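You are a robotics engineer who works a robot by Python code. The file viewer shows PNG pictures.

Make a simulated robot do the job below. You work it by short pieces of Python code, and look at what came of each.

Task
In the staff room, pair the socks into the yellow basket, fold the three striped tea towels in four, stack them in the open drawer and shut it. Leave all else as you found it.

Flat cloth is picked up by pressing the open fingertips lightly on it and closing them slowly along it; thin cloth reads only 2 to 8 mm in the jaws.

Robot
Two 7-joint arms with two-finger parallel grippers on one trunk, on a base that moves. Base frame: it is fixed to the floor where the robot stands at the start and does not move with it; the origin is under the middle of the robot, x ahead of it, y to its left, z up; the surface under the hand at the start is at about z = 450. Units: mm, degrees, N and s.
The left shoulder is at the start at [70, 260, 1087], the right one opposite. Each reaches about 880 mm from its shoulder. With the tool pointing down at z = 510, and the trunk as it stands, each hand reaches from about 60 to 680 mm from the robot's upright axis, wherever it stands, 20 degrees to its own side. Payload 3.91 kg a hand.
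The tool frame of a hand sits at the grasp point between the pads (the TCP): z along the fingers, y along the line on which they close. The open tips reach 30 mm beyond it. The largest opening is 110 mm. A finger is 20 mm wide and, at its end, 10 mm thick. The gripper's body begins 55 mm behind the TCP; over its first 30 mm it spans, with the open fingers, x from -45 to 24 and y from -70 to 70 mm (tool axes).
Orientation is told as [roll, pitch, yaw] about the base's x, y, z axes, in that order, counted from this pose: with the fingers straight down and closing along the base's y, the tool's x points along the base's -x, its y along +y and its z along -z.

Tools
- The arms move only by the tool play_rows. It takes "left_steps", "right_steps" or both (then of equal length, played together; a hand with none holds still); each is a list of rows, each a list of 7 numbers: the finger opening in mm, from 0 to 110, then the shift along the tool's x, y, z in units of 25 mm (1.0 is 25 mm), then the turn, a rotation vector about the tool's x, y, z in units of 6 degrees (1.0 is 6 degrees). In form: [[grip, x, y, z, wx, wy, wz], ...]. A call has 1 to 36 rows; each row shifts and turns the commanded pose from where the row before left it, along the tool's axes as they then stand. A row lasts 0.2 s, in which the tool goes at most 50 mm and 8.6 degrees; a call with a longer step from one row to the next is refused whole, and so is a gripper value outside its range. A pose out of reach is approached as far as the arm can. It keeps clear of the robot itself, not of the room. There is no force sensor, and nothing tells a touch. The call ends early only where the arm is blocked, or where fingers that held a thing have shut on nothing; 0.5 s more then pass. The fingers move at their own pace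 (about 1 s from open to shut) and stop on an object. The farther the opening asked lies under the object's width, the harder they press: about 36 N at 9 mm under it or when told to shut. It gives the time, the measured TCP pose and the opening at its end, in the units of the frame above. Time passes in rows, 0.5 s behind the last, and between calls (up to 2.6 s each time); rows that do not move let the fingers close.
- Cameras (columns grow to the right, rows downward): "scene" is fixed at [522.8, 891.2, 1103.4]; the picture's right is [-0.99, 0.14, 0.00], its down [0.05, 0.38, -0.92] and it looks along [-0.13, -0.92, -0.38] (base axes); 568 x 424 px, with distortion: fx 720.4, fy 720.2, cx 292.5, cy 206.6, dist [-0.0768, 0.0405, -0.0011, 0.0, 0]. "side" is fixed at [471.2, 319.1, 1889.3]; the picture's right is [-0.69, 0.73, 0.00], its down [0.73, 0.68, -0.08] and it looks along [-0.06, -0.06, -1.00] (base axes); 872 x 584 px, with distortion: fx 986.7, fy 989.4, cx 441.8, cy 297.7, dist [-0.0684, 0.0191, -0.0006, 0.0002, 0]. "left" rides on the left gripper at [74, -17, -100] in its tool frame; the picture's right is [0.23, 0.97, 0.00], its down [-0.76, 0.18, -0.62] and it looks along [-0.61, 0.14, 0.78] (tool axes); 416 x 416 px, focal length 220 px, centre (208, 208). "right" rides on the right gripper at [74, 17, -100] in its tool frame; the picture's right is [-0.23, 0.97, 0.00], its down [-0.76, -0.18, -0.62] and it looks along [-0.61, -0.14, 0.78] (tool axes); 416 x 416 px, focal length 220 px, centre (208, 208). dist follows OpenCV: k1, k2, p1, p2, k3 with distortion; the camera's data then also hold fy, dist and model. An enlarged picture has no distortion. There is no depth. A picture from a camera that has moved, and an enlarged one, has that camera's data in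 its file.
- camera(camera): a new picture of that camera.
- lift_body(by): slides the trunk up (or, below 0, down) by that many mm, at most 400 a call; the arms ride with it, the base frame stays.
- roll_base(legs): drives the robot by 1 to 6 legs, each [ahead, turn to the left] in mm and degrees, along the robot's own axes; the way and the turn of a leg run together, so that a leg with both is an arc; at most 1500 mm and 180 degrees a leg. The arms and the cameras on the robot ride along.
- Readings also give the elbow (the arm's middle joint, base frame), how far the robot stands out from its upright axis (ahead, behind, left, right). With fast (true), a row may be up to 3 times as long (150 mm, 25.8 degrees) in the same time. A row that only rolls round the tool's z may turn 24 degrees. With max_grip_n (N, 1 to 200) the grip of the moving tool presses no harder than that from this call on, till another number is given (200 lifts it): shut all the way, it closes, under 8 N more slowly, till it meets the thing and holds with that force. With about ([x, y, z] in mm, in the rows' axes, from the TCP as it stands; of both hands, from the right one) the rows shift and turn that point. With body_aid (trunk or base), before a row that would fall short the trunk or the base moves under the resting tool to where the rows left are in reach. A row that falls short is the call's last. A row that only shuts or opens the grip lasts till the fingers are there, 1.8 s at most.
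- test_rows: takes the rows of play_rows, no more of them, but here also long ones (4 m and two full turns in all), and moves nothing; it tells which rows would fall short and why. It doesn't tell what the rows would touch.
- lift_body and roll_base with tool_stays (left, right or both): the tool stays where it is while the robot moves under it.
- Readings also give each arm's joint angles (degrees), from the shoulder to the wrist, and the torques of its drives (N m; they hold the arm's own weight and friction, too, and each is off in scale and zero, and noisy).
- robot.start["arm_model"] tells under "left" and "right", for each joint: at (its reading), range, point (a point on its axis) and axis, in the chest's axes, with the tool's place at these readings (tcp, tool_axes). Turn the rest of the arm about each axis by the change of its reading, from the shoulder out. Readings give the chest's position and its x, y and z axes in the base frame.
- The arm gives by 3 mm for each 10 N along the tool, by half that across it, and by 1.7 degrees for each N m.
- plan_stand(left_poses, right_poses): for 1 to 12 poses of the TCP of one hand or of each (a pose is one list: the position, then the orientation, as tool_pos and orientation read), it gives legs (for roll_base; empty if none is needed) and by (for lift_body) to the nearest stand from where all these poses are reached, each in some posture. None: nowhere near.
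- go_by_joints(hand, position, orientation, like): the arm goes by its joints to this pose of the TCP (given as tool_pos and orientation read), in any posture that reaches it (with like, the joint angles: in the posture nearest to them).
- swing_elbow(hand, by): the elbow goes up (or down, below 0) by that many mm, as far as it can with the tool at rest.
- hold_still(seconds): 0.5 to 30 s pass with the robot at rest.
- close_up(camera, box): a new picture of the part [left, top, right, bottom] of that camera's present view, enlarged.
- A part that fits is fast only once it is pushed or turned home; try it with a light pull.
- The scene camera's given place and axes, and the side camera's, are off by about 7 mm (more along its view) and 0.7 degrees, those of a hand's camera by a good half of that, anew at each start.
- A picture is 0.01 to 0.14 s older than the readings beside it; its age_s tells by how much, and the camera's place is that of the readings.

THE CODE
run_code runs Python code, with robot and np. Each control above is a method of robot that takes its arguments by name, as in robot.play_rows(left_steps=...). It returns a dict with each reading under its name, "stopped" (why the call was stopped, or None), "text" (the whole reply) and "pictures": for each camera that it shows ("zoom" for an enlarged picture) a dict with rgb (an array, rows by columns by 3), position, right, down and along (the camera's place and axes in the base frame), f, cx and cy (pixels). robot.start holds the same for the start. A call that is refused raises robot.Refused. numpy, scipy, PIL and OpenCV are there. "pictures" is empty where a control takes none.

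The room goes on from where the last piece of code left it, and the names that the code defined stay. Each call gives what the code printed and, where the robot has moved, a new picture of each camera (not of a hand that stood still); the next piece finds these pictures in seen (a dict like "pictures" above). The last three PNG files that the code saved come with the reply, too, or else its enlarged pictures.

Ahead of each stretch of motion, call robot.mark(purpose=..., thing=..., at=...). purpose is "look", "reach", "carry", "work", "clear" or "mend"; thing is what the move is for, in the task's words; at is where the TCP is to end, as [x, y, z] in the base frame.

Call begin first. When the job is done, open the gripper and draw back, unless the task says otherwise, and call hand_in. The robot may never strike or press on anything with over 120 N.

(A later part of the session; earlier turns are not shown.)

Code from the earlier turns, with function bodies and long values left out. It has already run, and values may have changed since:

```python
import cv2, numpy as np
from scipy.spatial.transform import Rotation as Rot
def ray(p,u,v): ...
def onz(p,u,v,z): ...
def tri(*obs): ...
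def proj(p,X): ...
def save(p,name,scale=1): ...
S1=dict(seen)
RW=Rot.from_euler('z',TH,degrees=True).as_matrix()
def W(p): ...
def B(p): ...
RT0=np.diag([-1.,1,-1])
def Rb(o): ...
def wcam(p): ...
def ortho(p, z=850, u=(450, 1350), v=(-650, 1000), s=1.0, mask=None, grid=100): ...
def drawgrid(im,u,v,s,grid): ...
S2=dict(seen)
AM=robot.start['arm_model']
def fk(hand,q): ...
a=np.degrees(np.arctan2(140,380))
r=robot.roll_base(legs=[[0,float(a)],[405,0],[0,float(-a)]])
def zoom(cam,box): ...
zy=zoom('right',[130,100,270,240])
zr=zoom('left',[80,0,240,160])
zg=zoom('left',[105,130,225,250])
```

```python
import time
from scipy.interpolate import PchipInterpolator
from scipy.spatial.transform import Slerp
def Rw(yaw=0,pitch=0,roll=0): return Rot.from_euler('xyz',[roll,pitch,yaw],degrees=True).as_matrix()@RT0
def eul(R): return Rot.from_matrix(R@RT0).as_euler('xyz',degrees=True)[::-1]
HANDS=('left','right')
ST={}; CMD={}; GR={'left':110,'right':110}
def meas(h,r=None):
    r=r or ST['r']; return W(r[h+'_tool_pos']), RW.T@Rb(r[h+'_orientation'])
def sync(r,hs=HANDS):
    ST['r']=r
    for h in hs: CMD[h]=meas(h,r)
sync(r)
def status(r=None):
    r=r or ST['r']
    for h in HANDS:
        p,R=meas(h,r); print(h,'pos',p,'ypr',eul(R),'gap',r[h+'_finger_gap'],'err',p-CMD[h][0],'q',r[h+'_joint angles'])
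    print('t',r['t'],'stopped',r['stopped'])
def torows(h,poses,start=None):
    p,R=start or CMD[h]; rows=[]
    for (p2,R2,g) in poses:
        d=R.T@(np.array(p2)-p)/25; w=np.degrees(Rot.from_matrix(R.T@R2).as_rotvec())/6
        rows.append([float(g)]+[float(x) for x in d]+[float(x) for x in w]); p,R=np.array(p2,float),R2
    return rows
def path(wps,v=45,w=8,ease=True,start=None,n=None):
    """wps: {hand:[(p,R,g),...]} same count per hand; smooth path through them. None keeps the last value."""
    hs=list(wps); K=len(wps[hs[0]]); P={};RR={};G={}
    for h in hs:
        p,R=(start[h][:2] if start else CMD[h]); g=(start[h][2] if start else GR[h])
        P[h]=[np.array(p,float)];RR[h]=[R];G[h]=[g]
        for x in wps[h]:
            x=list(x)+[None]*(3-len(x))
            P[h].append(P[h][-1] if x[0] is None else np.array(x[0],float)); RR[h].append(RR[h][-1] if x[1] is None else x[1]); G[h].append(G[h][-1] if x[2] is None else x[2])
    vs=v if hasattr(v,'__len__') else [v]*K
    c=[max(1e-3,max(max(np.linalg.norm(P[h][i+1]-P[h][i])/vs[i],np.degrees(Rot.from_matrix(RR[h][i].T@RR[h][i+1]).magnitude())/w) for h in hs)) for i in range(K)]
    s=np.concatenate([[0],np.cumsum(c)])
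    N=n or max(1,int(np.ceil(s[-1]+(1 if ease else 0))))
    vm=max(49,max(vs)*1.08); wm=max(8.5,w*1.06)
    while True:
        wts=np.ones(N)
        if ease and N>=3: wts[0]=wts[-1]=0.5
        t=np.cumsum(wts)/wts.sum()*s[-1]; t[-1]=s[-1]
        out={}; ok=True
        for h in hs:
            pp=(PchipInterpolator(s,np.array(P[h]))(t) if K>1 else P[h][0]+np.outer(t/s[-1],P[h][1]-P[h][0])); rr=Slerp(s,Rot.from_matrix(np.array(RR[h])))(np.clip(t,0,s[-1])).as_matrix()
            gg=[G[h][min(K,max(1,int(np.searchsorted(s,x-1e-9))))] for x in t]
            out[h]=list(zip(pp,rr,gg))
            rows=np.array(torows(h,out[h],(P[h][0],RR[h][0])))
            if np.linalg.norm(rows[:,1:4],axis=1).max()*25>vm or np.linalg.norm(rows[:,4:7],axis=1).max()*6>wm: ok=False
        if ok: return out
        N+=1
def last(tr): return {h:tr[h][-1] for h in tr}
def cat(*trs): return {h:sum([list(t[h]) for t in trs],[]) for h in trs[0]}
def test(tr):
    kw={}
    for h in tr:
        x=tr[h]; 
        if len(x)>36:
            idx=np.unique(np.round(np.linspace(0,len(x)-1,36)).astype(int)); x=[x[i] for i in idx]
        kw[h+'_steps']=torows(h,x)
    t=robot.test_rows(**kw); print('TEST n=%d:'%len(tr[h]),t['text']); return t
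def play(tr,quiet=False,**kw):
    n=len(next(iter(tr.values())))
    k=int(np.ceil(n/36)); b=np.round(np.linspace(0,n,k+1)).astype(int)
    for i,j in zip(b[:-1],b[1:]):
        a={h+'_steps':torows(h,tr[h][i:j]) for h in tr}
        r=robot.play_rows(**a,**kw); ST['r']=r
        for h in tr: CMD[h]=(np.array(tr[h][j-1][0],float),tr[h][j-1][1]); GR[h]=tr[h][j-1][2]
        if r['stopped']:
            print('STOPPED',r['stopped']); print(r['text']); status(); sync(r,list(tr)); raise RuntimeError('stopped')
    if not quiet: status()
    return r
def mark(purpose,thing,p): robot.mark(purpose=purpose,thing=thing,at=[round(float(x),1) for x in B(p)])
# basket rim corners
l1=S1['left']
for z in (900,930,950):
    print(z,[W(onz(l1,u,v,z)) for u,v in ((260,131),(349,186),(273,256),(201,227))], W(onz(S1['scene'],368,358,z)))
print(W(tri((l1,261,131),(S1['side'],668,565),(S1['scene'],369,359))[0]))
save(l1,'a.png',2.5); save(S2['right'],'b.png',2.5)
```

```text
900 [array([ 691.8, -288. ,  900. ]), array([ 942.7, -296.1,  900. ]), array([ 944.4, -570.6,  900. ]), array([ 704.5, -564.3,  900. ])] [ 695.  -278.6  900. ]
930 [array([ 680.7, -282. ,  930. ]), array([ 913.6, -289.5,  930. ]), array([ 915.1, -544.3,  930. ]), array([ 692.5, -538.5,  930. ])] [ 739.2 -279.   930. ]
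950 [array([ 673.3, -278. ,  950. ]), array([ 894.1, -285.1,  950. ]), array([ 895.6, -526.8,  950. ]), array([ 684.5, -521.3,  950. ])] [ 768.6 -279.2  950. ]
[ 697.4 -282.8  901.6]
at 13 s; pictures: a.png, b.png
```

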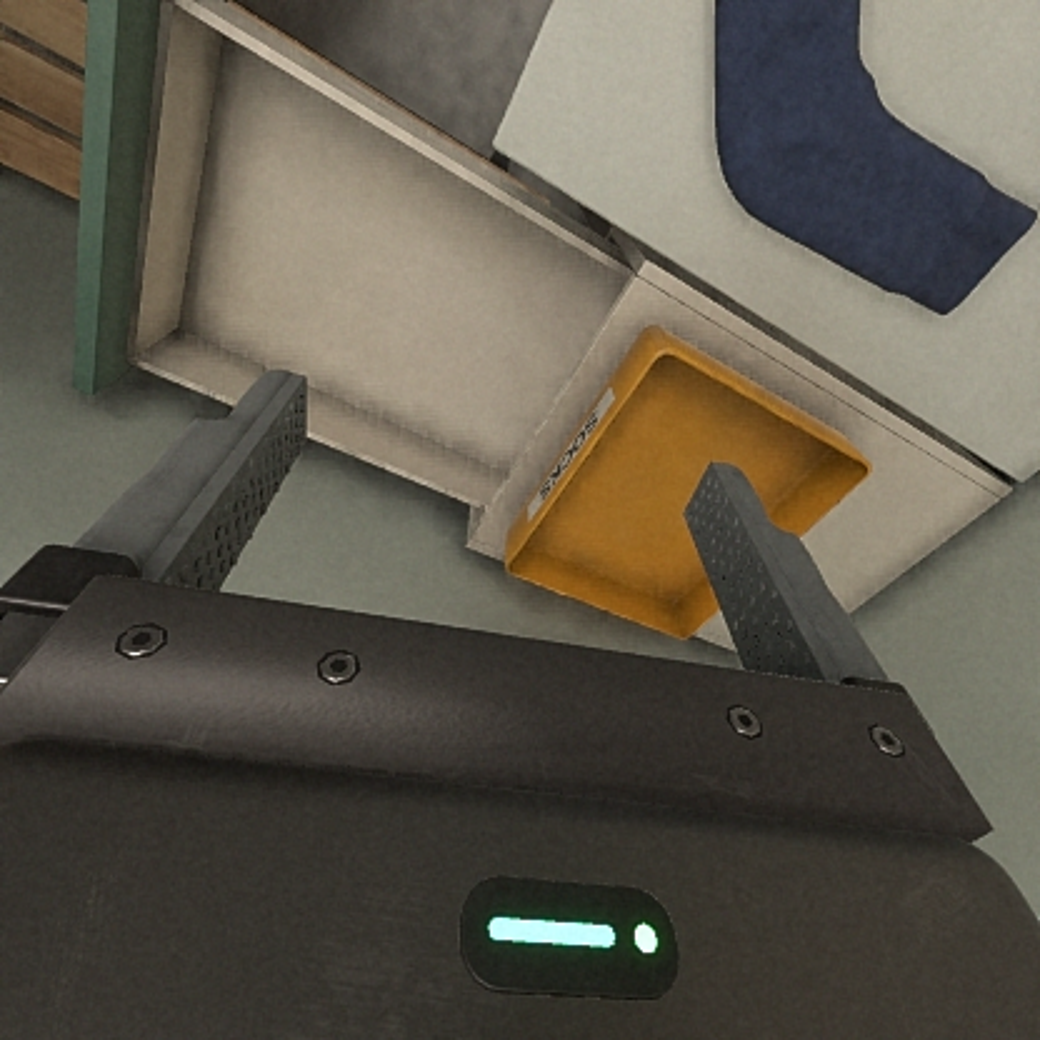

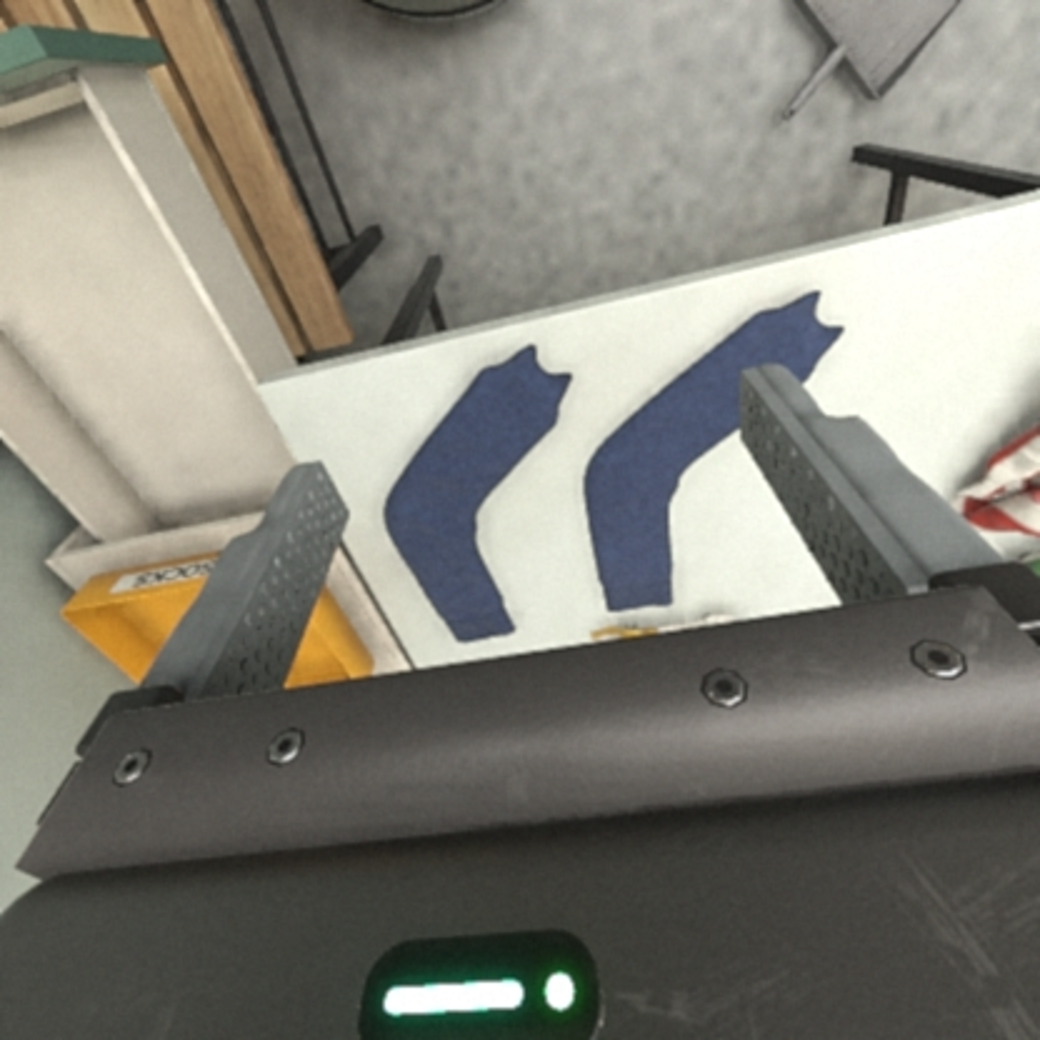

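```python
tr=path({'left':[([680,380,1100],Rw(-80),50),([618,222,950],Rw(-146.4),50)],
         'right':[([865,110,1100],Rw(-50),50),([876,78,950],Rw(-90),50)]})
t=test(tr); print({k:v for k,v in t.items() if k not in('text','pictures')})
```

```text
TEST n=20: left hand would fall short: row 7, 8, 9, 10, 14, 15, 16, 17, 18, 19, 20 (row 7: joint 2, 4 at its end (1 is at the shoulder); short by 16.0 mm and 4.0 degrees; another posture of the arm reaches the last pose; with body_aid the robot looks for a place from which the rows are in reach)
{'stopped': None, 'left hand would fall short': 'row 7, 8, 9, 10, 14, 15, 16, 17, 18, 19, 20 (row 7: joint 2, 4 at its end (1 is at the shoulder); short by 16.0 mm and 4.0 degrees; another posture of the arm reaches the last pose; with body_aid the robot looks for a place from which the rows are in reach)'}
at 13 s; pictures: scene, side
```

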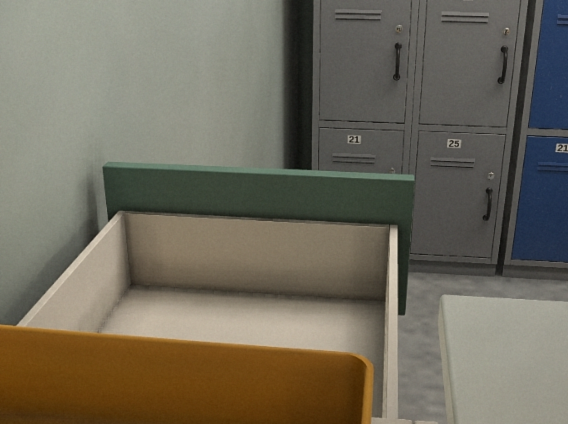

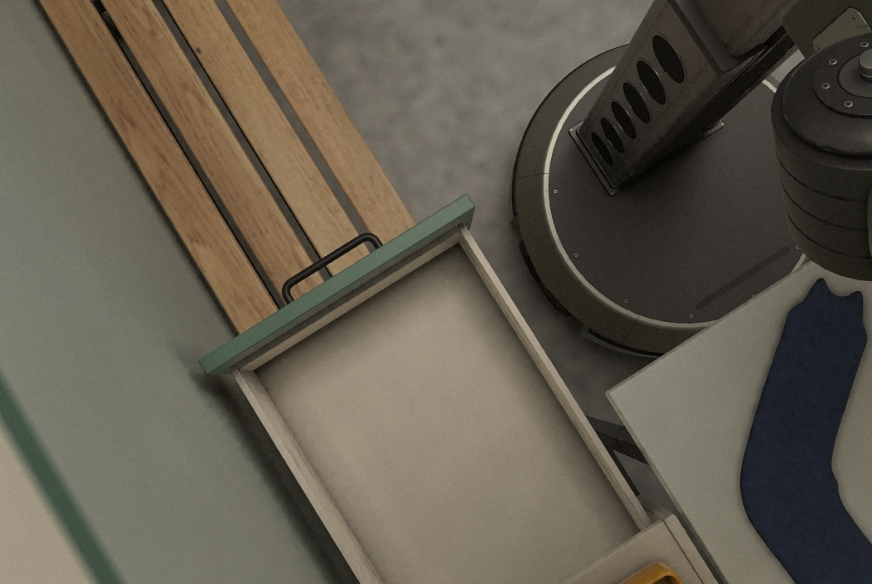

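```python
from scipy.optimize import least_squares
LIM=np.array(AM['left']['range'])
def chest(r=None):
    r=r or ST['r']; return W(r['chest position']), RW.T@np.array(r['chest axes']).T
def rod(a,t):
    K=np.array([[0,-a[2],a[1]],[a[2],0,-a[0]],[-a[1],a[0],0]]); return np.eye(3)+np.sin(t)*K+(1-np.cos(t))*K@K
AX={h:np.array([np.array(a)/np.linalg.norm(a) for a in AM[h]['axis']]) for h in HANDS}
PT={h:np.array(AM[h]['point']) for h in HANDS}
def fk(h,q):
    m=AM[h]; R=np.eye(3); t=np.zeros(3); pts=[]; axs=[]
    for i in range(7):
        a=AX[h][i]; p=PT[h][i]; pts.append(R@p+t); axs.append(R@a)
        E=rod(a,np.radians(q[i]-m['at'][i])); t=t+R@(p-E@p); R=R@E
    return R@np.array(m['tcp'])+t, R@np.array(m['tool_axes']).T, np.array(pts), np.array(axs)
def ik(h,p,R,q0,ch=None,it=60,center=0.15):
    c,C=ch or chest(); pt=C.T@(np.array(p)-c); Rt=C.T@R; q=np.array(q0,float)
    mid=LIM.mean(1); hw=(LIM[:,1]-LIM[:,0])/2
    for k in range(it):
        x,Rx,pts,axs=fk(h,q)
        e=np.concatenate([(pt-x)/300,Rot.from_matrix(Rt@Rx.T).as_rotvec()])
        J=np.vstack([np.cross(axs,x-pts).T/300,axs.T])
        Ji=J.T@np.linalg.inv(J@J.T+1e-4*np.eye(6))
        u=(q-mid)/hw; g=-(u**5)*center*(k<it-8)
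        dq=Ji@e+(np.eye(7)-Ji@J)@g
        n=np.abs(dq).max()
        if n>0.3: dq*=0.3/n
        q=np.clip(q+np.degrees(dq),LIM[:,0],LIM[:,1])
    x,Rx,pts,axs=fk(h,q)
    err=np.linalg.norm(pt-x)+np.degrees(Rot.from_matrix(Rt@Rx.T).magnitude())*3
    return q,err,np.minimum(q-LIM[:,0],LIM[:,1]-q).min(),C@pts[3]+c
def sols(h,p,R,n=25,ch=None):
    out=[]; rng=np.random.default_rng(0)
    for i in range(n):
        q,e,m,el=ik(h,p,R,rng.uniform(LIM[:,0],LIM[:,1]),ch,it=100)
        if e<2 and all(np.abs(q-o[0]).max()>25 for o in out): out.append((q,m,el))
    return sorted(out,key=lambda o:-o[1])
print(chest())
for h,p,R in (('left',[618,222,880],Rw(-146)),('left',[610,-5,880],Rw(-141)),('left',[950,500,880],Rw(180)),('left',[800,300,1300],Rw(180,60)),('right',[876,78,880],Rw(-90)),('right',[820,-425,900],Rw(180)),('right',[490,-410,740],Rw(180))):
    print(h,p)
    for o in sols(h,p,R): print('  ',o[0],round(o[1]),o[2])
```

```text
(array([ 383.5,  140. , 1386.1]), array([[ 1.,  0.,  0.],
       [-0.,  1.,  0.],
       [-0., -0.,  1.]]))
left [618, 222, 880]
   [  64.1    1.1 -124.1  118.7  -72.1  -38.9   63.5] 12 [ 787.1  380.2 1205.2]
   [  -5.2   14.1  -55.   120.8   12.9 -106.6 -102.2] 8 [ 437.6  467.1 1013. ]
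   [ -14.2    5.5  -36.8  120.7  -14.7 -106.6  -94.8] 8 [ 385.2  417.5 1013.3]
left [610, -5, 880]
   [   7.9  -13.2  -74.5   88.4   17.6 -103.7  -83.1] 10 [ 511.4  284.4 1029.1]
   [   4.2  -14.2  -64.5   88.7   -9.9 -103.6  -65.9] 9 [ 493.   279.4 1028.3]
left [950, 500, 880]
   [ 31.9   4.5  -1.9  61.   60.4 -95.6 119. ] 19 [ 679.4  428.2 1082.1]
   [ 64.   33.6 -88.9  58.2 -67.  -11.  -67.7] 17 [ 753.2  582.8 1241.1]
   [  33.7   10.2   19.3   55.9  -71.9  -92.7 -129.6] 12 [ 683.9  476.  1093.9]
   [ 71.  -11.8 106.7  59.9  63.1  -6.2  40.8] 11 [ 806.7  350.5 1254.9]
left [800, 300, 1300]
right [876, 78, 880]
   [  70.     4.4 -108.2   72.2  -65.3  -13.1 -112. ] 19 [ 806.  -121.1 1247.1]
   [  18.7   -7.6  -27.6   81.    10.8 -101.2  107.7] 14 [ 598.1  -56.5 1041.3]
   [  21.4   -6.7  -36.6   78.2   39.1 -101.9   87.8] 13 [ 612.3  -58.5 1047.2]
right [820, -425, 900]
   [ 54.2  63.5 -81.   73.9 -63.1  -8.2 -83. ] 21 [ 613.9 -445.8 1274.9]
   [ 72.3   9.7 112.4  72.9  66.5 -11.2   6.1] 17 [ 799.6 -213.2 1262.8]
   [  16.7   18.5   22.2   78.7   41.3 -105.1  112.6] 10 [ 582.1 -252.  1054.2]
   [  27.8   13.4   61.9   70.6  -73.7 -109.1 -168.5] 4 [ 633.6 -235.7 1072.7]
right [490, -410, 740]
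   [  0.   70.9 -81.7  87.5  -8.2 -16.7 -90.5] 56 [ 456.3 -468.1 1233.2]
   [ -30.6   63.1  -31.9   86.7  -24.   -19.9 -106.1] 35 [ 379.9 -450.5 1212.7]
   [ 19.2   1.7  99.2  80.9  62.1 -68.2  19.9] 22 [ 571.9 -162.4 1028. ]
   [  5.4  -4.7  83.   85.6  35.1 -79.7  62.2] 18 [ 492.1 -120.1 1008.4]
   [162.8 111.4 124.2  87.3 -15.5 -17.7 -97.5] 7 [ 420.4 -463.5 1226.3]
at 13 s; pictures: none, as the robot has not moved
```

```python
def margin6(q): return np.minimum(q-LIM[:,0],LIM[:,1]-q)[:6].min()
c0,C0=chest()
LIMs=LIM.copy(); LIM[6]=[-720,720]
for dz in (0,-120):
  for name,q0 in (('out',[50,40,-90,80,-60,-10,0]),('down',[10,5,-30,90,0,-100,0])):
    print('dz',dz,name, 'V:',list(range(700,-301,-100)))
    for U in (1050,950,850,750,650,570):
        row=[]
        for V in range(700,-301,-100):
            q,e,m,el=ik('left',[U,V,880],Rw(180),q0,(c0+[0,0,dz],C0),it=50)
            row.append('%3d'%margin6(q) if e<2 else '  .')
        print(U,' '.join(row))
LIM[:]=LIMs
```

```text
dz 0 out V: [700, 600, 500, 400, 300, 200, 100, 0, -100, -200, -300]
1050   .   .   .   .   .   .   .   .   .   .   .
950  20  21  20  19  17  15   .   .   .   .   .
850  25  23  21  19  18  16  13   .   .   .   .
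750  30  26  21  18  16  15  13   0   .   .   .
650  41  29  21  16  14  13  10   .   .   .   .
570  35  22  14  10   9   8   3   .   .   .   .
dz 0 down V: [700, 600, 500, 400, 300, 200, 100, 0, -100, -200, -300]
1050   .   .  21  22  18   .   .   .   .   .   .
950  26  25  18  16  18  14   6   .   .   .   .
850  16  10   9   8   9  11   6   .   .   .   .
750   9   7   7   7   7   7  10   1   .   .   .
650   7   7   9  10   9   7   7   6   .   .   .
570   7   8  13  10  13   8   7  10   .   .   .
dz -120 out V: [700, 600, 500, 400, 300, 200, 100, 0, -100, -200, -300]
1050   .   3  14  13  14   .   .   .   .   .   .
950  13  14  15  15  16  15   8   .   .   .   .
850  14  14  14  15  16  17  14   .   .   .   .
750  14  12  13  14  16  17  12   .   .   .   .
650  23  12   1   .   1  11   5   .   .   .   .
570  19   3   .   .   .   1   .   .   .   .   .
dz -120 down V: [700, 600, 500, 400, 300, 200, 100, 0, -100, -200, -300]
1050   .  24  15  10  15  12   .   .   .   .   .
950   6   0   .   .   .   0   0   .   .   .   .
850   .   .   .   .   .   .   .   .   .   .   .
750   .   .   .   .   .   .   .   .   .   .   .
650   .   .   .   .   .   .   .   .   .   .   .
570   .   .   .   .   .   .   .   .   .   .   .
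at 13 s; pictures: none, as the robot has not moved
```

```python
def Rl(yaw,lean=0,side=0):
    # lean>0: wrist leans toward the camera side (tool +x); side: about tool x
    return Rw(yaw)@Rot.from_euler('y',-lean,degrees=True).as_matrix()@Rot.from_euler('x',side,degrees=True).as_matrix()
print(Rl(-90,20)[:,2],Rl(-90,20)[:,0])
def tcp(tip,R): return np.array(tip,float)-30*R[:,2]
for yaw in (-146,-120,-90,-56):
  for lean in (0,15,25):
    o=[]
    for tip,dy in (([615,228,852],0),([607,-3,854],5.4)):
        R=Rl(yaw+dy,lean); q,e,m,el=ik('left',tcp(tip,R),R,[50,40,-90,80,-60,-10,0]); o.append((round(e),round(m)))
    print(yaw,lean,o,q,el)
```

```text
[ 0.  -0.3 -0.9] [-0.   0.9 -0.3]
-146 0 [(0, 12), (44, 0)] [  53.7  -23.  -109.4   79.1  -81.9  -31.2   58.4] [ 718.8  224.3 1178.3]
-146 15 [(0, 19), (0, 7)] [  54.8  -15.9 -105.6   84.6  -69.   -23.3   46.3] [ 739.2  266.4 1174.2]
-146 25 [(0, 22), (0, 13)] [  52.4   -9.7 -101.3   84.6  -63.8  -17.3   36.6] [ 741.3  305.3 1156.8]
-120 0 [(0, 12), (43, 0)] [  53.6  -23.  -109.3   79.1  -82.1  -31.3   84.3] [ 718.4  224.3 1177.9]
-120 15 [(0, 21), (0, 10)] [  51.6  -12.9 -103.9   90.3  -68.4  -33.9   71.8] [ 732.6  285.  1155.3]
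-120 25 [(0, 26), (0, 19)] [ 45.3  -3.8 -96.3  93.8 -61.4 -34.4  56.9] [ 718.1  343.2 1119.4]
-90 0 [(0, 11), (42, 0)] [  53.2  -23.  -108.7   78.9  -82.5  -31.8  114. ] [ 717.   224.2 1176.1]
-90 15 [(0, 20), (0, 10)] [  48.   -13.  -103.3   93.5  -71.8  -46.1  104. ] [ 717.7  284.8 1138.5]
-90 25 [(0, 20), (0, 22)] [ 32.9  -1.  -88.3  99.6 -61.6 -57.7  75.6] [ 659.9  361.4 1069.6]
-56 0 [(0, 10), (36, 0)] [  51.8  -23.  -107.    78.4  -84.   -33.5  147.1] [ 712.3  223.9 1170.6]
-56 15 [(0, 14), (0, 2)] [  45.8  -18.2 -105.4   91.2  -82.1  -54.7  147.9] [ 698.5  252.3 1136. ]
-56 25 [(0, 17), (0, 22)] [ 20.9  -0.8 -86.6 101.7 -39.2 -81.9  79.4] [ 589.9  363.1 1033.6]
at 13 s; pictures: none, as the robot has not moved
```

```python
def goj(h,p,R,like=None):
    o=Rot.from_matrix(RW@R@RT0).as_euler('xyz',degrees=True)
    kw={} if like is None else {'like':[float(x) for x in like]}
    r=robot.go_by_joints(hand=h,position=[float(x) for x in B(p)],orientation=[float(x) for x in o],**kw)
    sync(r,[h]); status(); return r
def contact(u,v,z,R):
    # TCP for which the lowest edge of the fingertips is at height z, tip centre above (u,v)
    return tcp([u,v,z+10*abs(R[2,0])],R)
mark('reach','sock (cuff)',[876,78,950])
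tr=path({'right':[([876,78,950],Rw(-90),50)]}); play(tr)
RL=Rl(-130,22); pL=contact(615,228,850+85,RL)
q,e,m,el=ik('left',pL,RL,[50,40,-90,80,-60,-10,0]); print(q,e,m,el)
mark('reach','sock (toe)',pL)
goj('left',pL,RL,q)
```

```text
left pos [ 790.4  624.7 1218.9] ypr [-0.2  0.   0. ] gap 109.9 err [-0.4  0.2  0.1] q [-27.2, 123.3, 18.2, 117.4, -64.6, 19.9, 135.1]
right pos [876.1  77.8 950.1] ypr [-89.9  -0.2  -0.2] gap 49.7 err [ 0.1 -0.2  0.1] q [88.6, 0.9, -127.5, 86.5, -52.6, 0.9, -93.9]
t 16.5 stopped None
[  66.8   24.5 -107.2  131.8  -62.1  -23.6   58.3] 2.4650448666650065e-13 12.158312049053677 [ 777.9  529.  1237.8]
left pos [622.7 236.8 966.8] ypr [-130.2  -21.9    0. ] gap 109.9 err [0. 0. 0.] q [67.6, 24.1, -108.3, 131.8, -61.2, -23.6, 58.3]
right pos [875.9  77.6 950.1] ypr [-89.8  -0.2  -0.1] gap 49.7 err [-0.1 -0.4  0.1] q [88.7, 0.8, -127.8, 86.6, -52.3, 0.9, -93.8]
t 20.4 stopped None
at 20 s; pictures: scene, right, left, side
```

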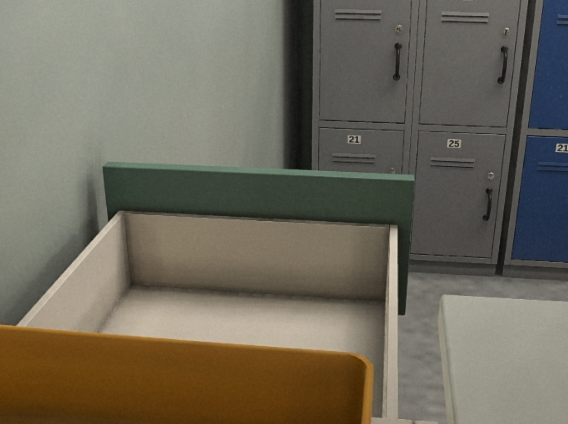

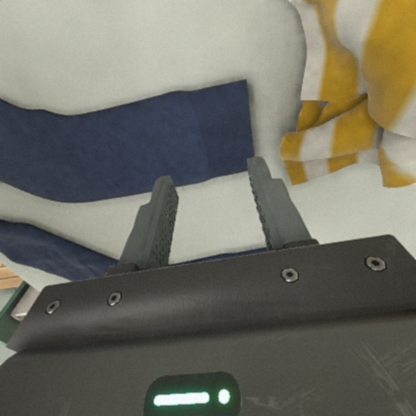

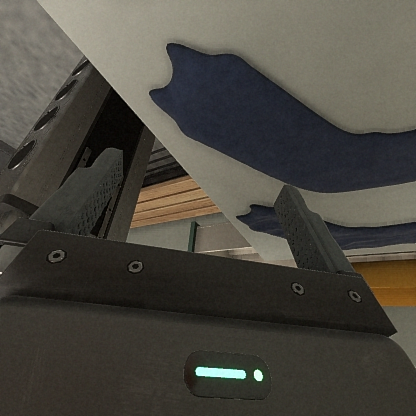

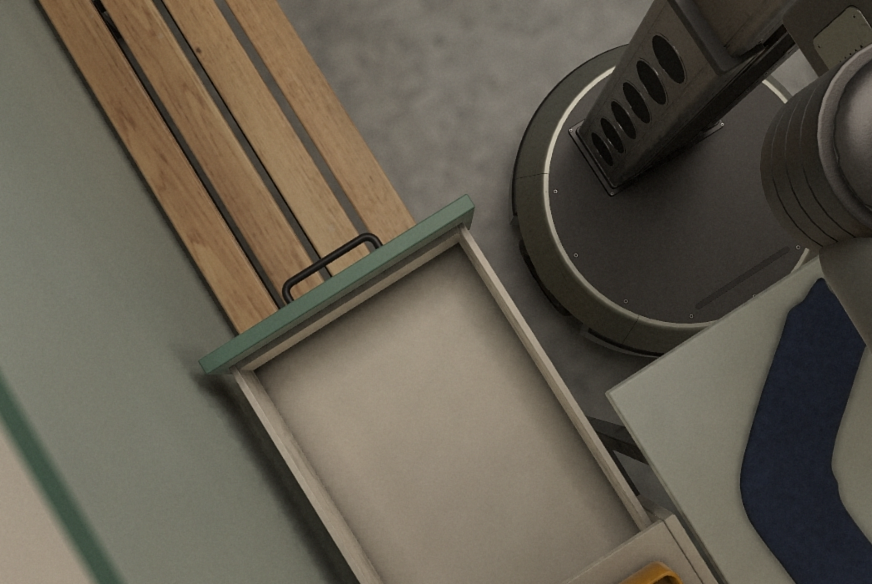

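```python
def hires(cam,k=3,rows=(0,300)):
    """mosaic of enlarged tiles, as one picture with k times the resolution"""
    base=robot.camera(camera=cam)['pictures'][cam]
    Wd=416*k; Hd=rows[1]*k; acc=np.zeros((Hd,Wd,3),np.float32); wt=np.zeros((Hd,Wd),np.float32)
    big=dict(base); big['f']=base['f']*k; big['cx']=base['cx']*k; big['cy']=base['cy']*k
    uu,vv=np.meshgrid(np.arange(Wd),np.arange(Hd))
    D=np.array(base['along'])+((uu-big['cx'])/big['f'])[...,None]*np.array(base['right'])+((vv-big['cy'])/big['f'])[...,None]*np.array(base['down'])
    ts=int(np.ceil(416/k))+6
    xs=np.linspace(0,416-ts,k).astype(int); ny=int(np.ceil(rows[1]/(ts-4))); ys=np.linspace(0,rows[1]-ts,ny).astype(int)
    for y in ys:
        for x in xs:
            z=zoom(cam,[x,y,x+ts,y+ts]); zz=D@np.array(z['along'])
            mx=(z['cx']+z['f']*(D@np.array(z['right']))/zz).astype(np.float32); my=(z['cy']+z['f']*(D@np.array(z['down']))/zz).astype(np.float32)
            im=cv2.remap(np.ascontiguousarray(z['rgb']),mx,my,cv2.INTER_LINEAR).astype(np.float32)
            w=np.clip(np.minimum(np.minimum(mx,415-mx),np.minimum(my,415-my)),0,15)
            acc+=im*w[...,None]; wt+=w
    big['rgb']=(acc/np.maximum(wt,1e-3)[...,None]).astype(np.uint8)
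    big['tool']=meas(cam)
    return big
def bright(im,g=1.5):
    im=np.asarray(im).astype(np.float32); hi=np.percentile(im,99.5)
    return np.clip(255*(im/hi)**(1/1.25),0,255).astype(np.uint8)
S4=dict(seen)
t0=time.time(); hr=hires('right'); hl=hires('left'); print(time.time()-t0)
z=zoom('right',[100,50,200,150]); print({a:b for a,b in z.items() if a!='rgb'})
save(bright(hr['rgb']),'a.png'); save(bright(hl['rgb']),'b.png')
save(np.hstack([bright(ortho(hr,u=(540,1000),v=(-100,320),s=1.6,grid=50)),bright(ortho(hl,u=(540,1000),v=(-100,320),s=1.6,grid=50))]),'c.png')
```

```text
4.289398908615112
{'position': array([  78.6,  902.2, 1049.4]), 'right': array([ 0.5,  0.9, -0. ]), 'down': array([ 0.7, -0.4,  0.6]), 'along': array([ 0.6, -0.3, -0.8]), 'f': 915.0, 'cx': 449.3, 'cy': 657.3, 'age_s': 0.04}
at 20 s; pictures: a.png, b.png, c.png
```

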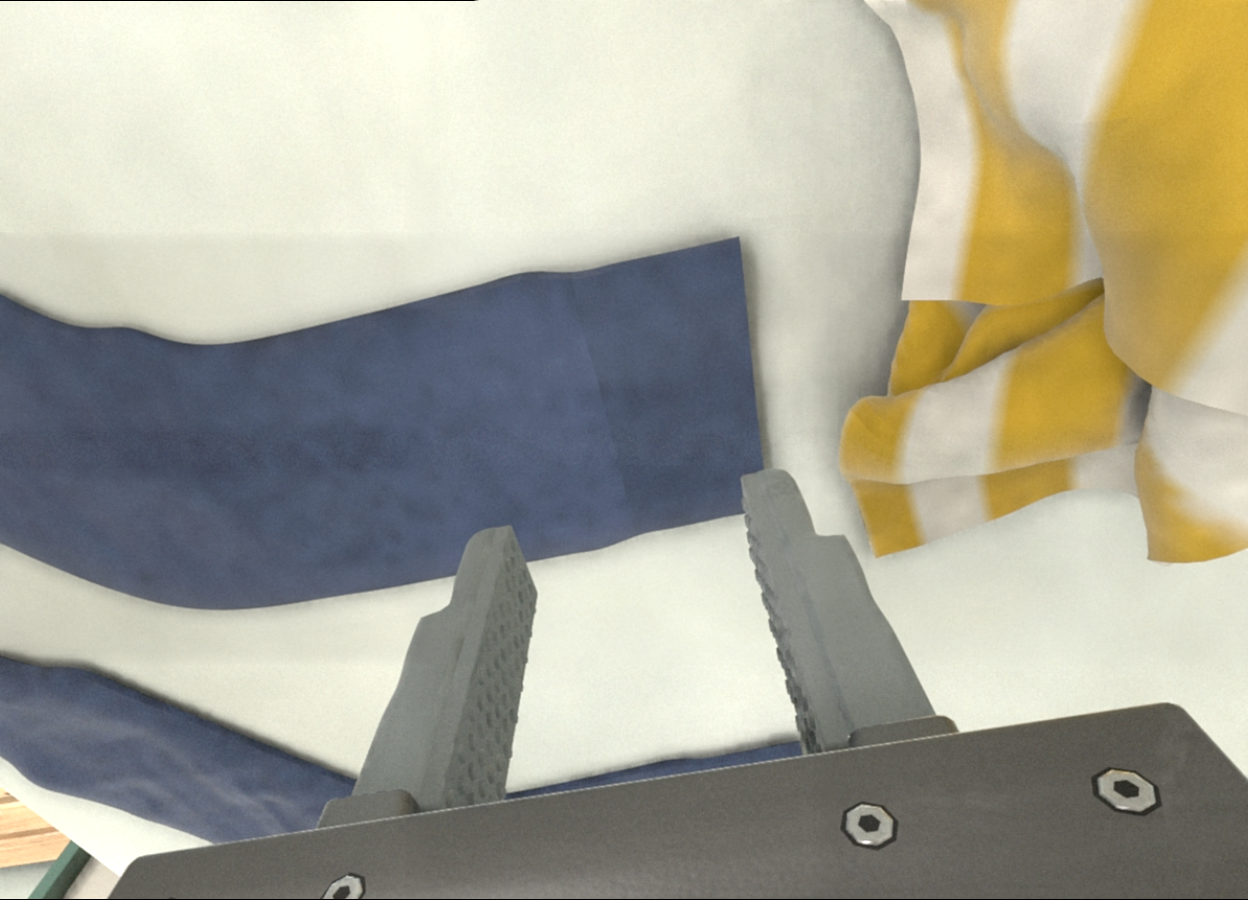

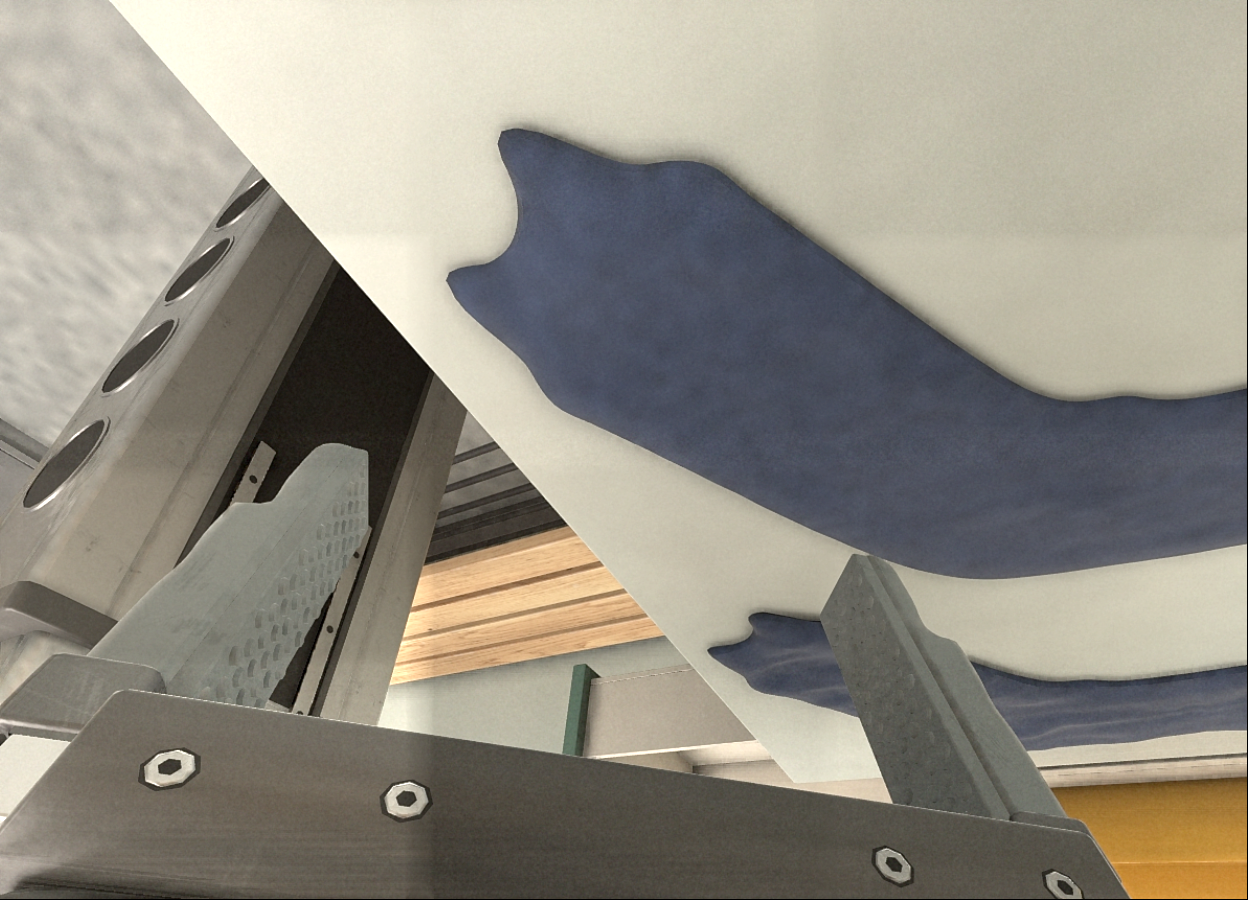

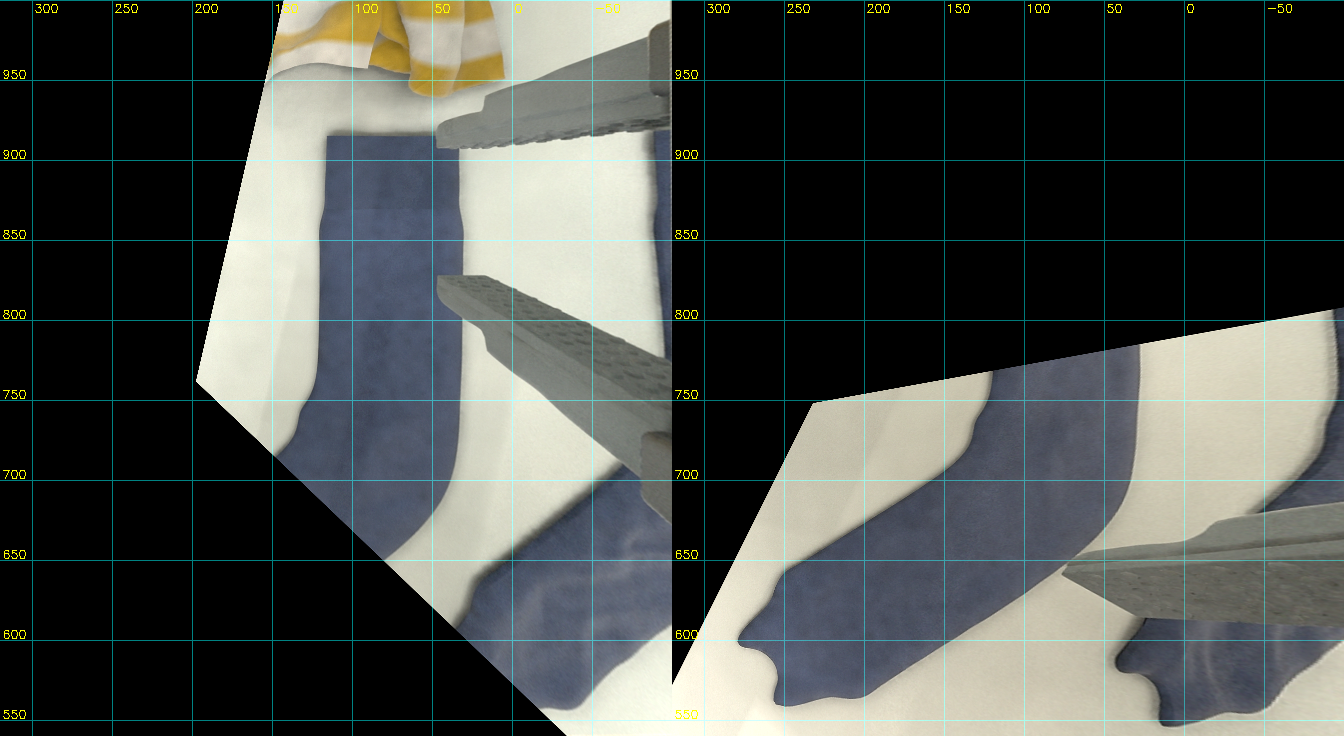

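```python
gL=contact(603,229,850,RL); RR_=Rw(-90); gR=contact(878,77,850,RR_)
mark('reach','sock',gR)
tr=path({'left':[(gL+[0,0,15],RL,44),(gL,RL,44)],'right':[(gR+[0,0,15],RR_,44),(gR,RR_,44)]},v=[20,7])
play(tr); print(ST['r']['left_joint torques'],ST['r']['right_joint torques'])
```

```text
left pos [609.6 237.3 883.3] ypr [-129.8  -21.9    0.2] gap 43.8 err [-0.7 -0.3  1.7] q [56.3, 25.7, -110.4, 119.6, -53.7, -28.7, 41.4]
right pos [878.1  77.3 882.3] ypr [-89.8  -0.2  -0. ] gap 43.8 err [0.1 0.3 2.3] q [78.1, 0.4, -125.1, 75.0, -53.4, -3.1, -103.0]
t 22.2 stopped None
[14.33, 1.17, 3.63, 3.01, 0.18, -0.22, -0.03] [19.61, -2.02, 5.62, 0.64, 0.05, 0.0, -0.07]
at 22 s; pictures: scene, right, left, side
```

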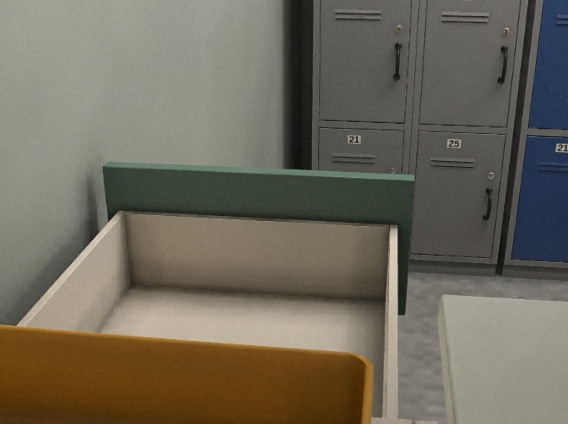

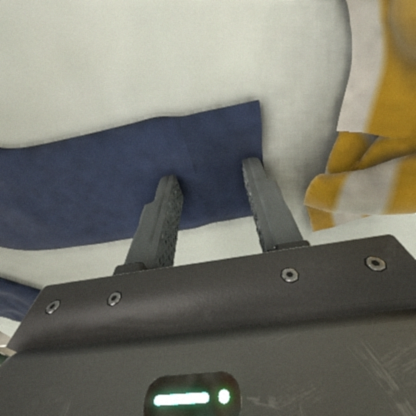

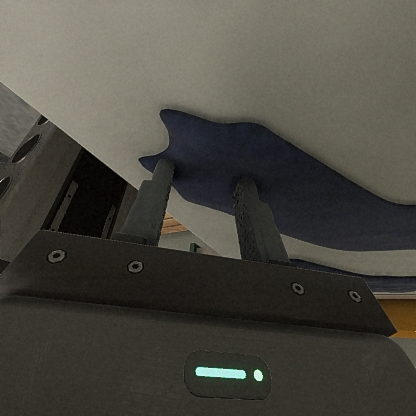

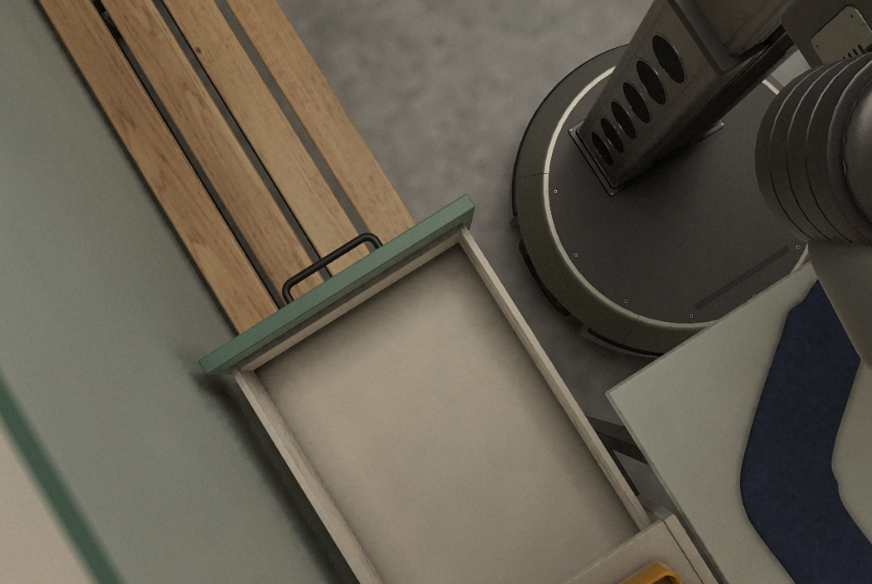

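```python
def grip(gs,hs=HANDS,**kw):
    return play({h:[(CMD[h][0],CMD[h][1],g) for g in gs] for h in hs},**kw)
mark('work','sock (pinch)',gR)
grip([36,28,20,12,0,0])
```

```text
left pos [610.2 236.8 883.5] ypr [-129.8  -22.2    0.2] gap 4.2 err [-0.  -0.8  1.9] q [56.2, 25.9, -110.2, 119.6, -53.6, -28.4, 41.2]
right pos [877.8  77.5 882.3] ypr [-89.8   0.1  -0.2] gap 3.8 err [-0.2  0.5  2.3] q [78.1, 0.7, -125.0, 75.2, -53.2, -3.0, -103.1]
t 29.5 stopped None
at 30 s; pictures: scene, right, left, side
```

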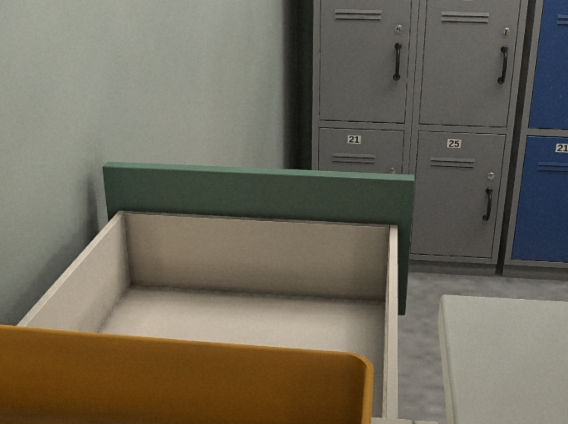

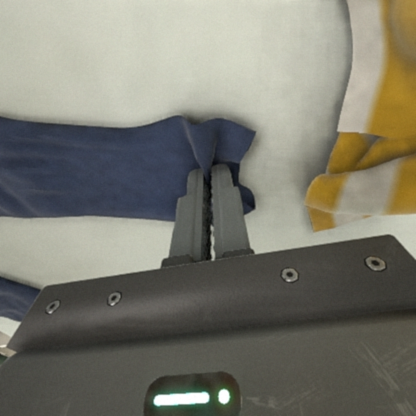

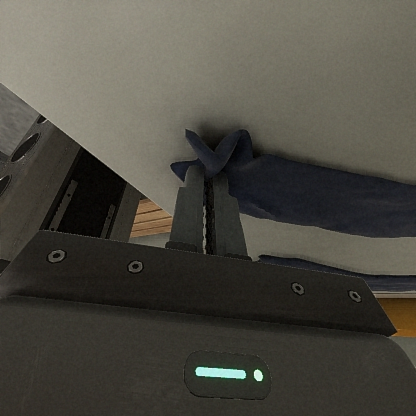

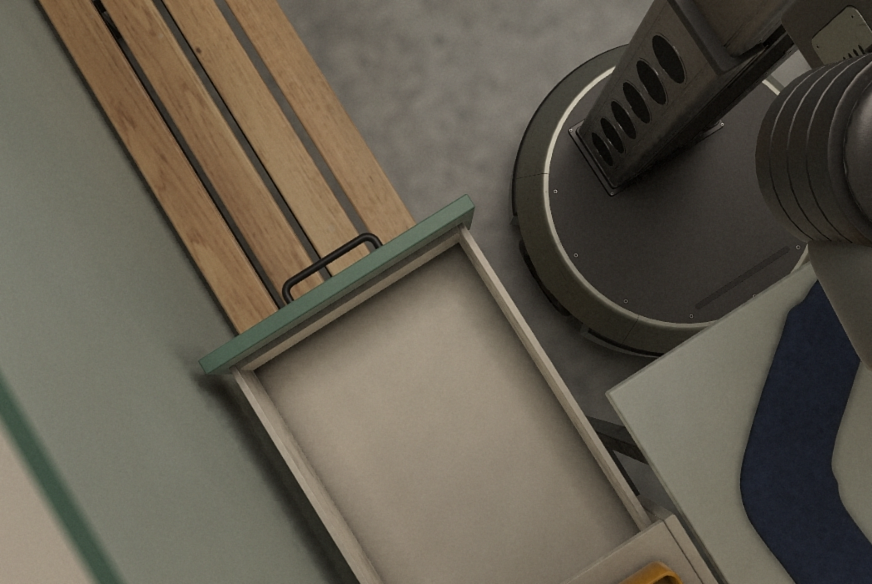

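```python
RL2=Rl(-124.6,22); RR2=Rw(-84.6)
tL=contact(596,-3.6,855,RL2); tR=contact(885,-130.5,855,RR2)
nrm=np.array([-0.398,-0.917,0]); ch=np.array([-0.917,0.398,0])
RLo=Rl(-120,38)
tr1=path({'left':[(gL+[8,-10,90],RL),(gL+[0,-110,160],Rl(-125,30)),(tcp(np.array([596,-3.6,860])+nrm*60-ch*10+[0,0,140],RLo),RLo)],
          'right':[(gR+[-10,0,90],RR_),(gR+[-15,-130,160],Rw(-88)),(tR+nrm*110+ch*10+[0,0,140],Rw(-90))]},v=35)
t=test(tr1); print(last(tr1))
```

```text
TEST n=13: every row is in reach
{'left': (array([ 590.5,  -46.6, 1023.6]), array([[ 0.4,  0.9, -0.3],
       [ 0.7, -0.5, -0.5],
       [-0.6,  0. , -0.8]]), 0), 'right': (array([ 832.1, -227.4, 1025. ]), array([[-0.,  1.,  0.],
       [ 1.,  0.,  0.],
       [ 0.,  0., -1.]]), 0)}
at 30 s; pictures: scene, side
```

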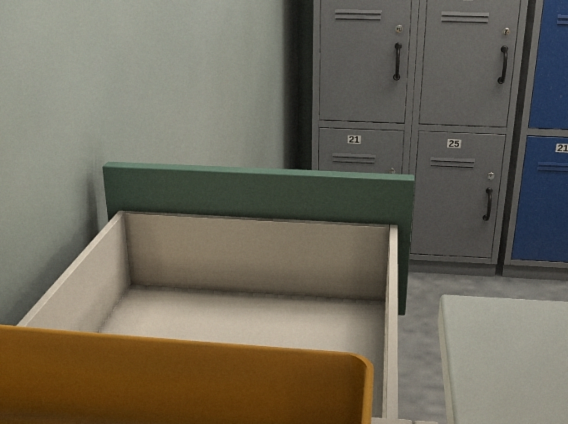

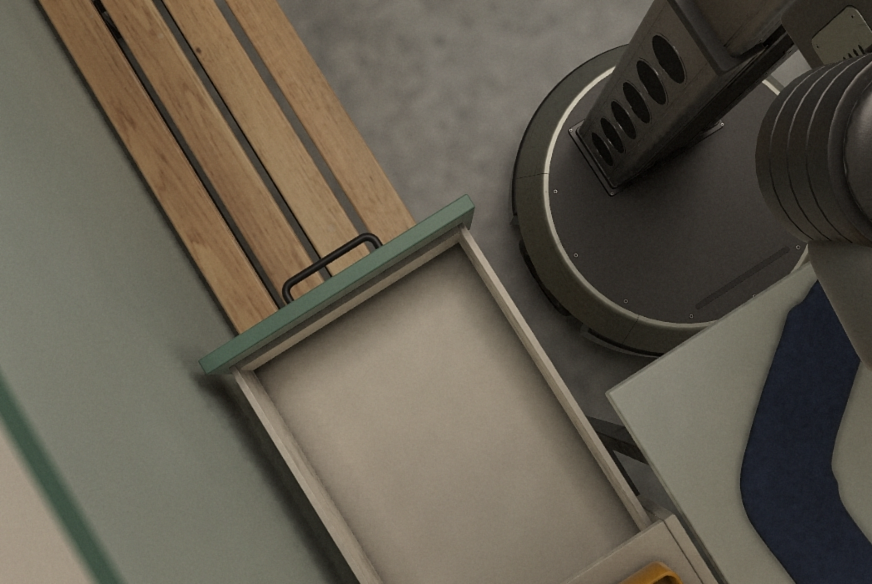

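```python
mark('carry','sock onto its mate',tR)
play(tr1)
```

```text
left pos [ 591.1  -47.1 1024.2] ypr [-120.   -37.8    0.2] gap 3.8 err [ 0.5 -0.5  0.6] q [64.6, -10.1, -98.9, 107.3, -53.3, -20.0, 74.4]
right pos [ 831.7 -227.5 1024.4] ypr [-89.8   0.1  -0.1] gap 3.8 err [-0.3 -0.1 -0.6] q [96.9, 50.3, -123.4, 111.4, -62.1, -5.6, -122.0]
t 32.6 stopped None
at 33 s; pictures: scene, right, left, side
```

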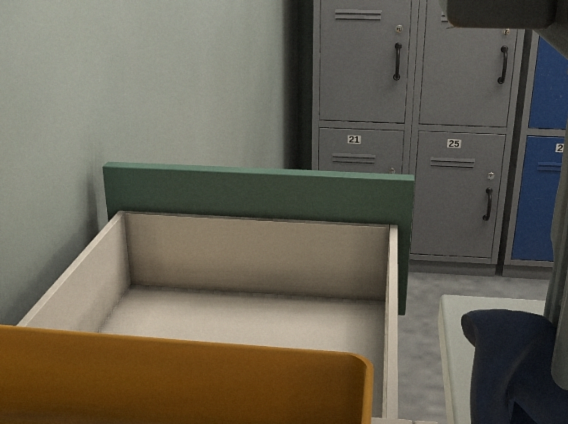

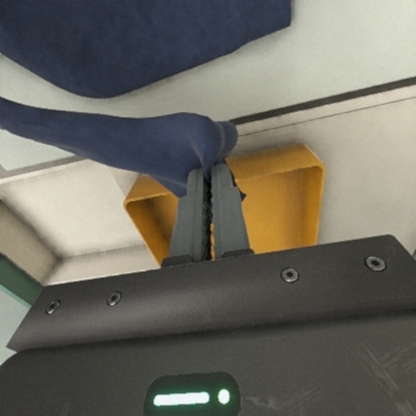

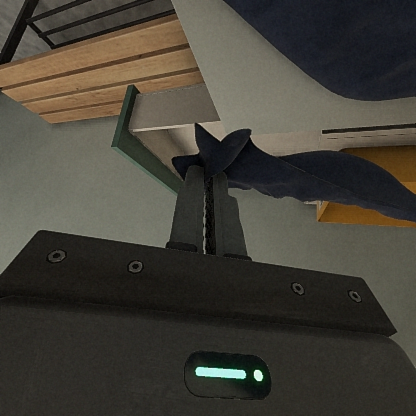

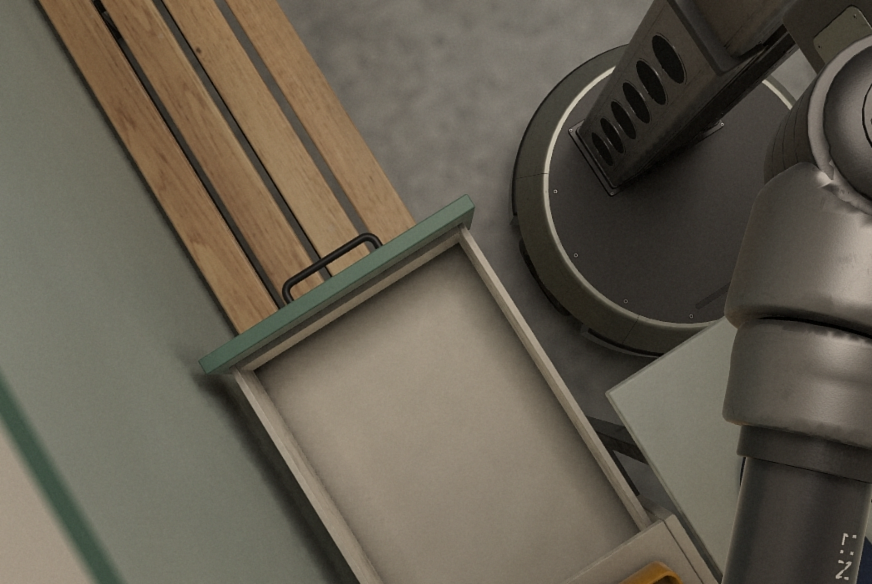

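```python
hr=hires('right',2); hl=hires('left',2)
save(np.hstack([bright(hl['rgb']),bright(hr['rgb'])]),'a.png')
save(np.hstack([bright(ortho(hl,z=z,u=(500,950),v=(-350,100),s=1.2,grid=50)) for z in (900,950)]),'b.png')
save(np.hstack([bright(ortho(hr,z=z,u=(500,950),v=(-350,100),s=1.2,grid=50)) for z in (900,950)]),'c.png')
```

```text
at 34 s; pictures: a.png, b.png, c.png
```

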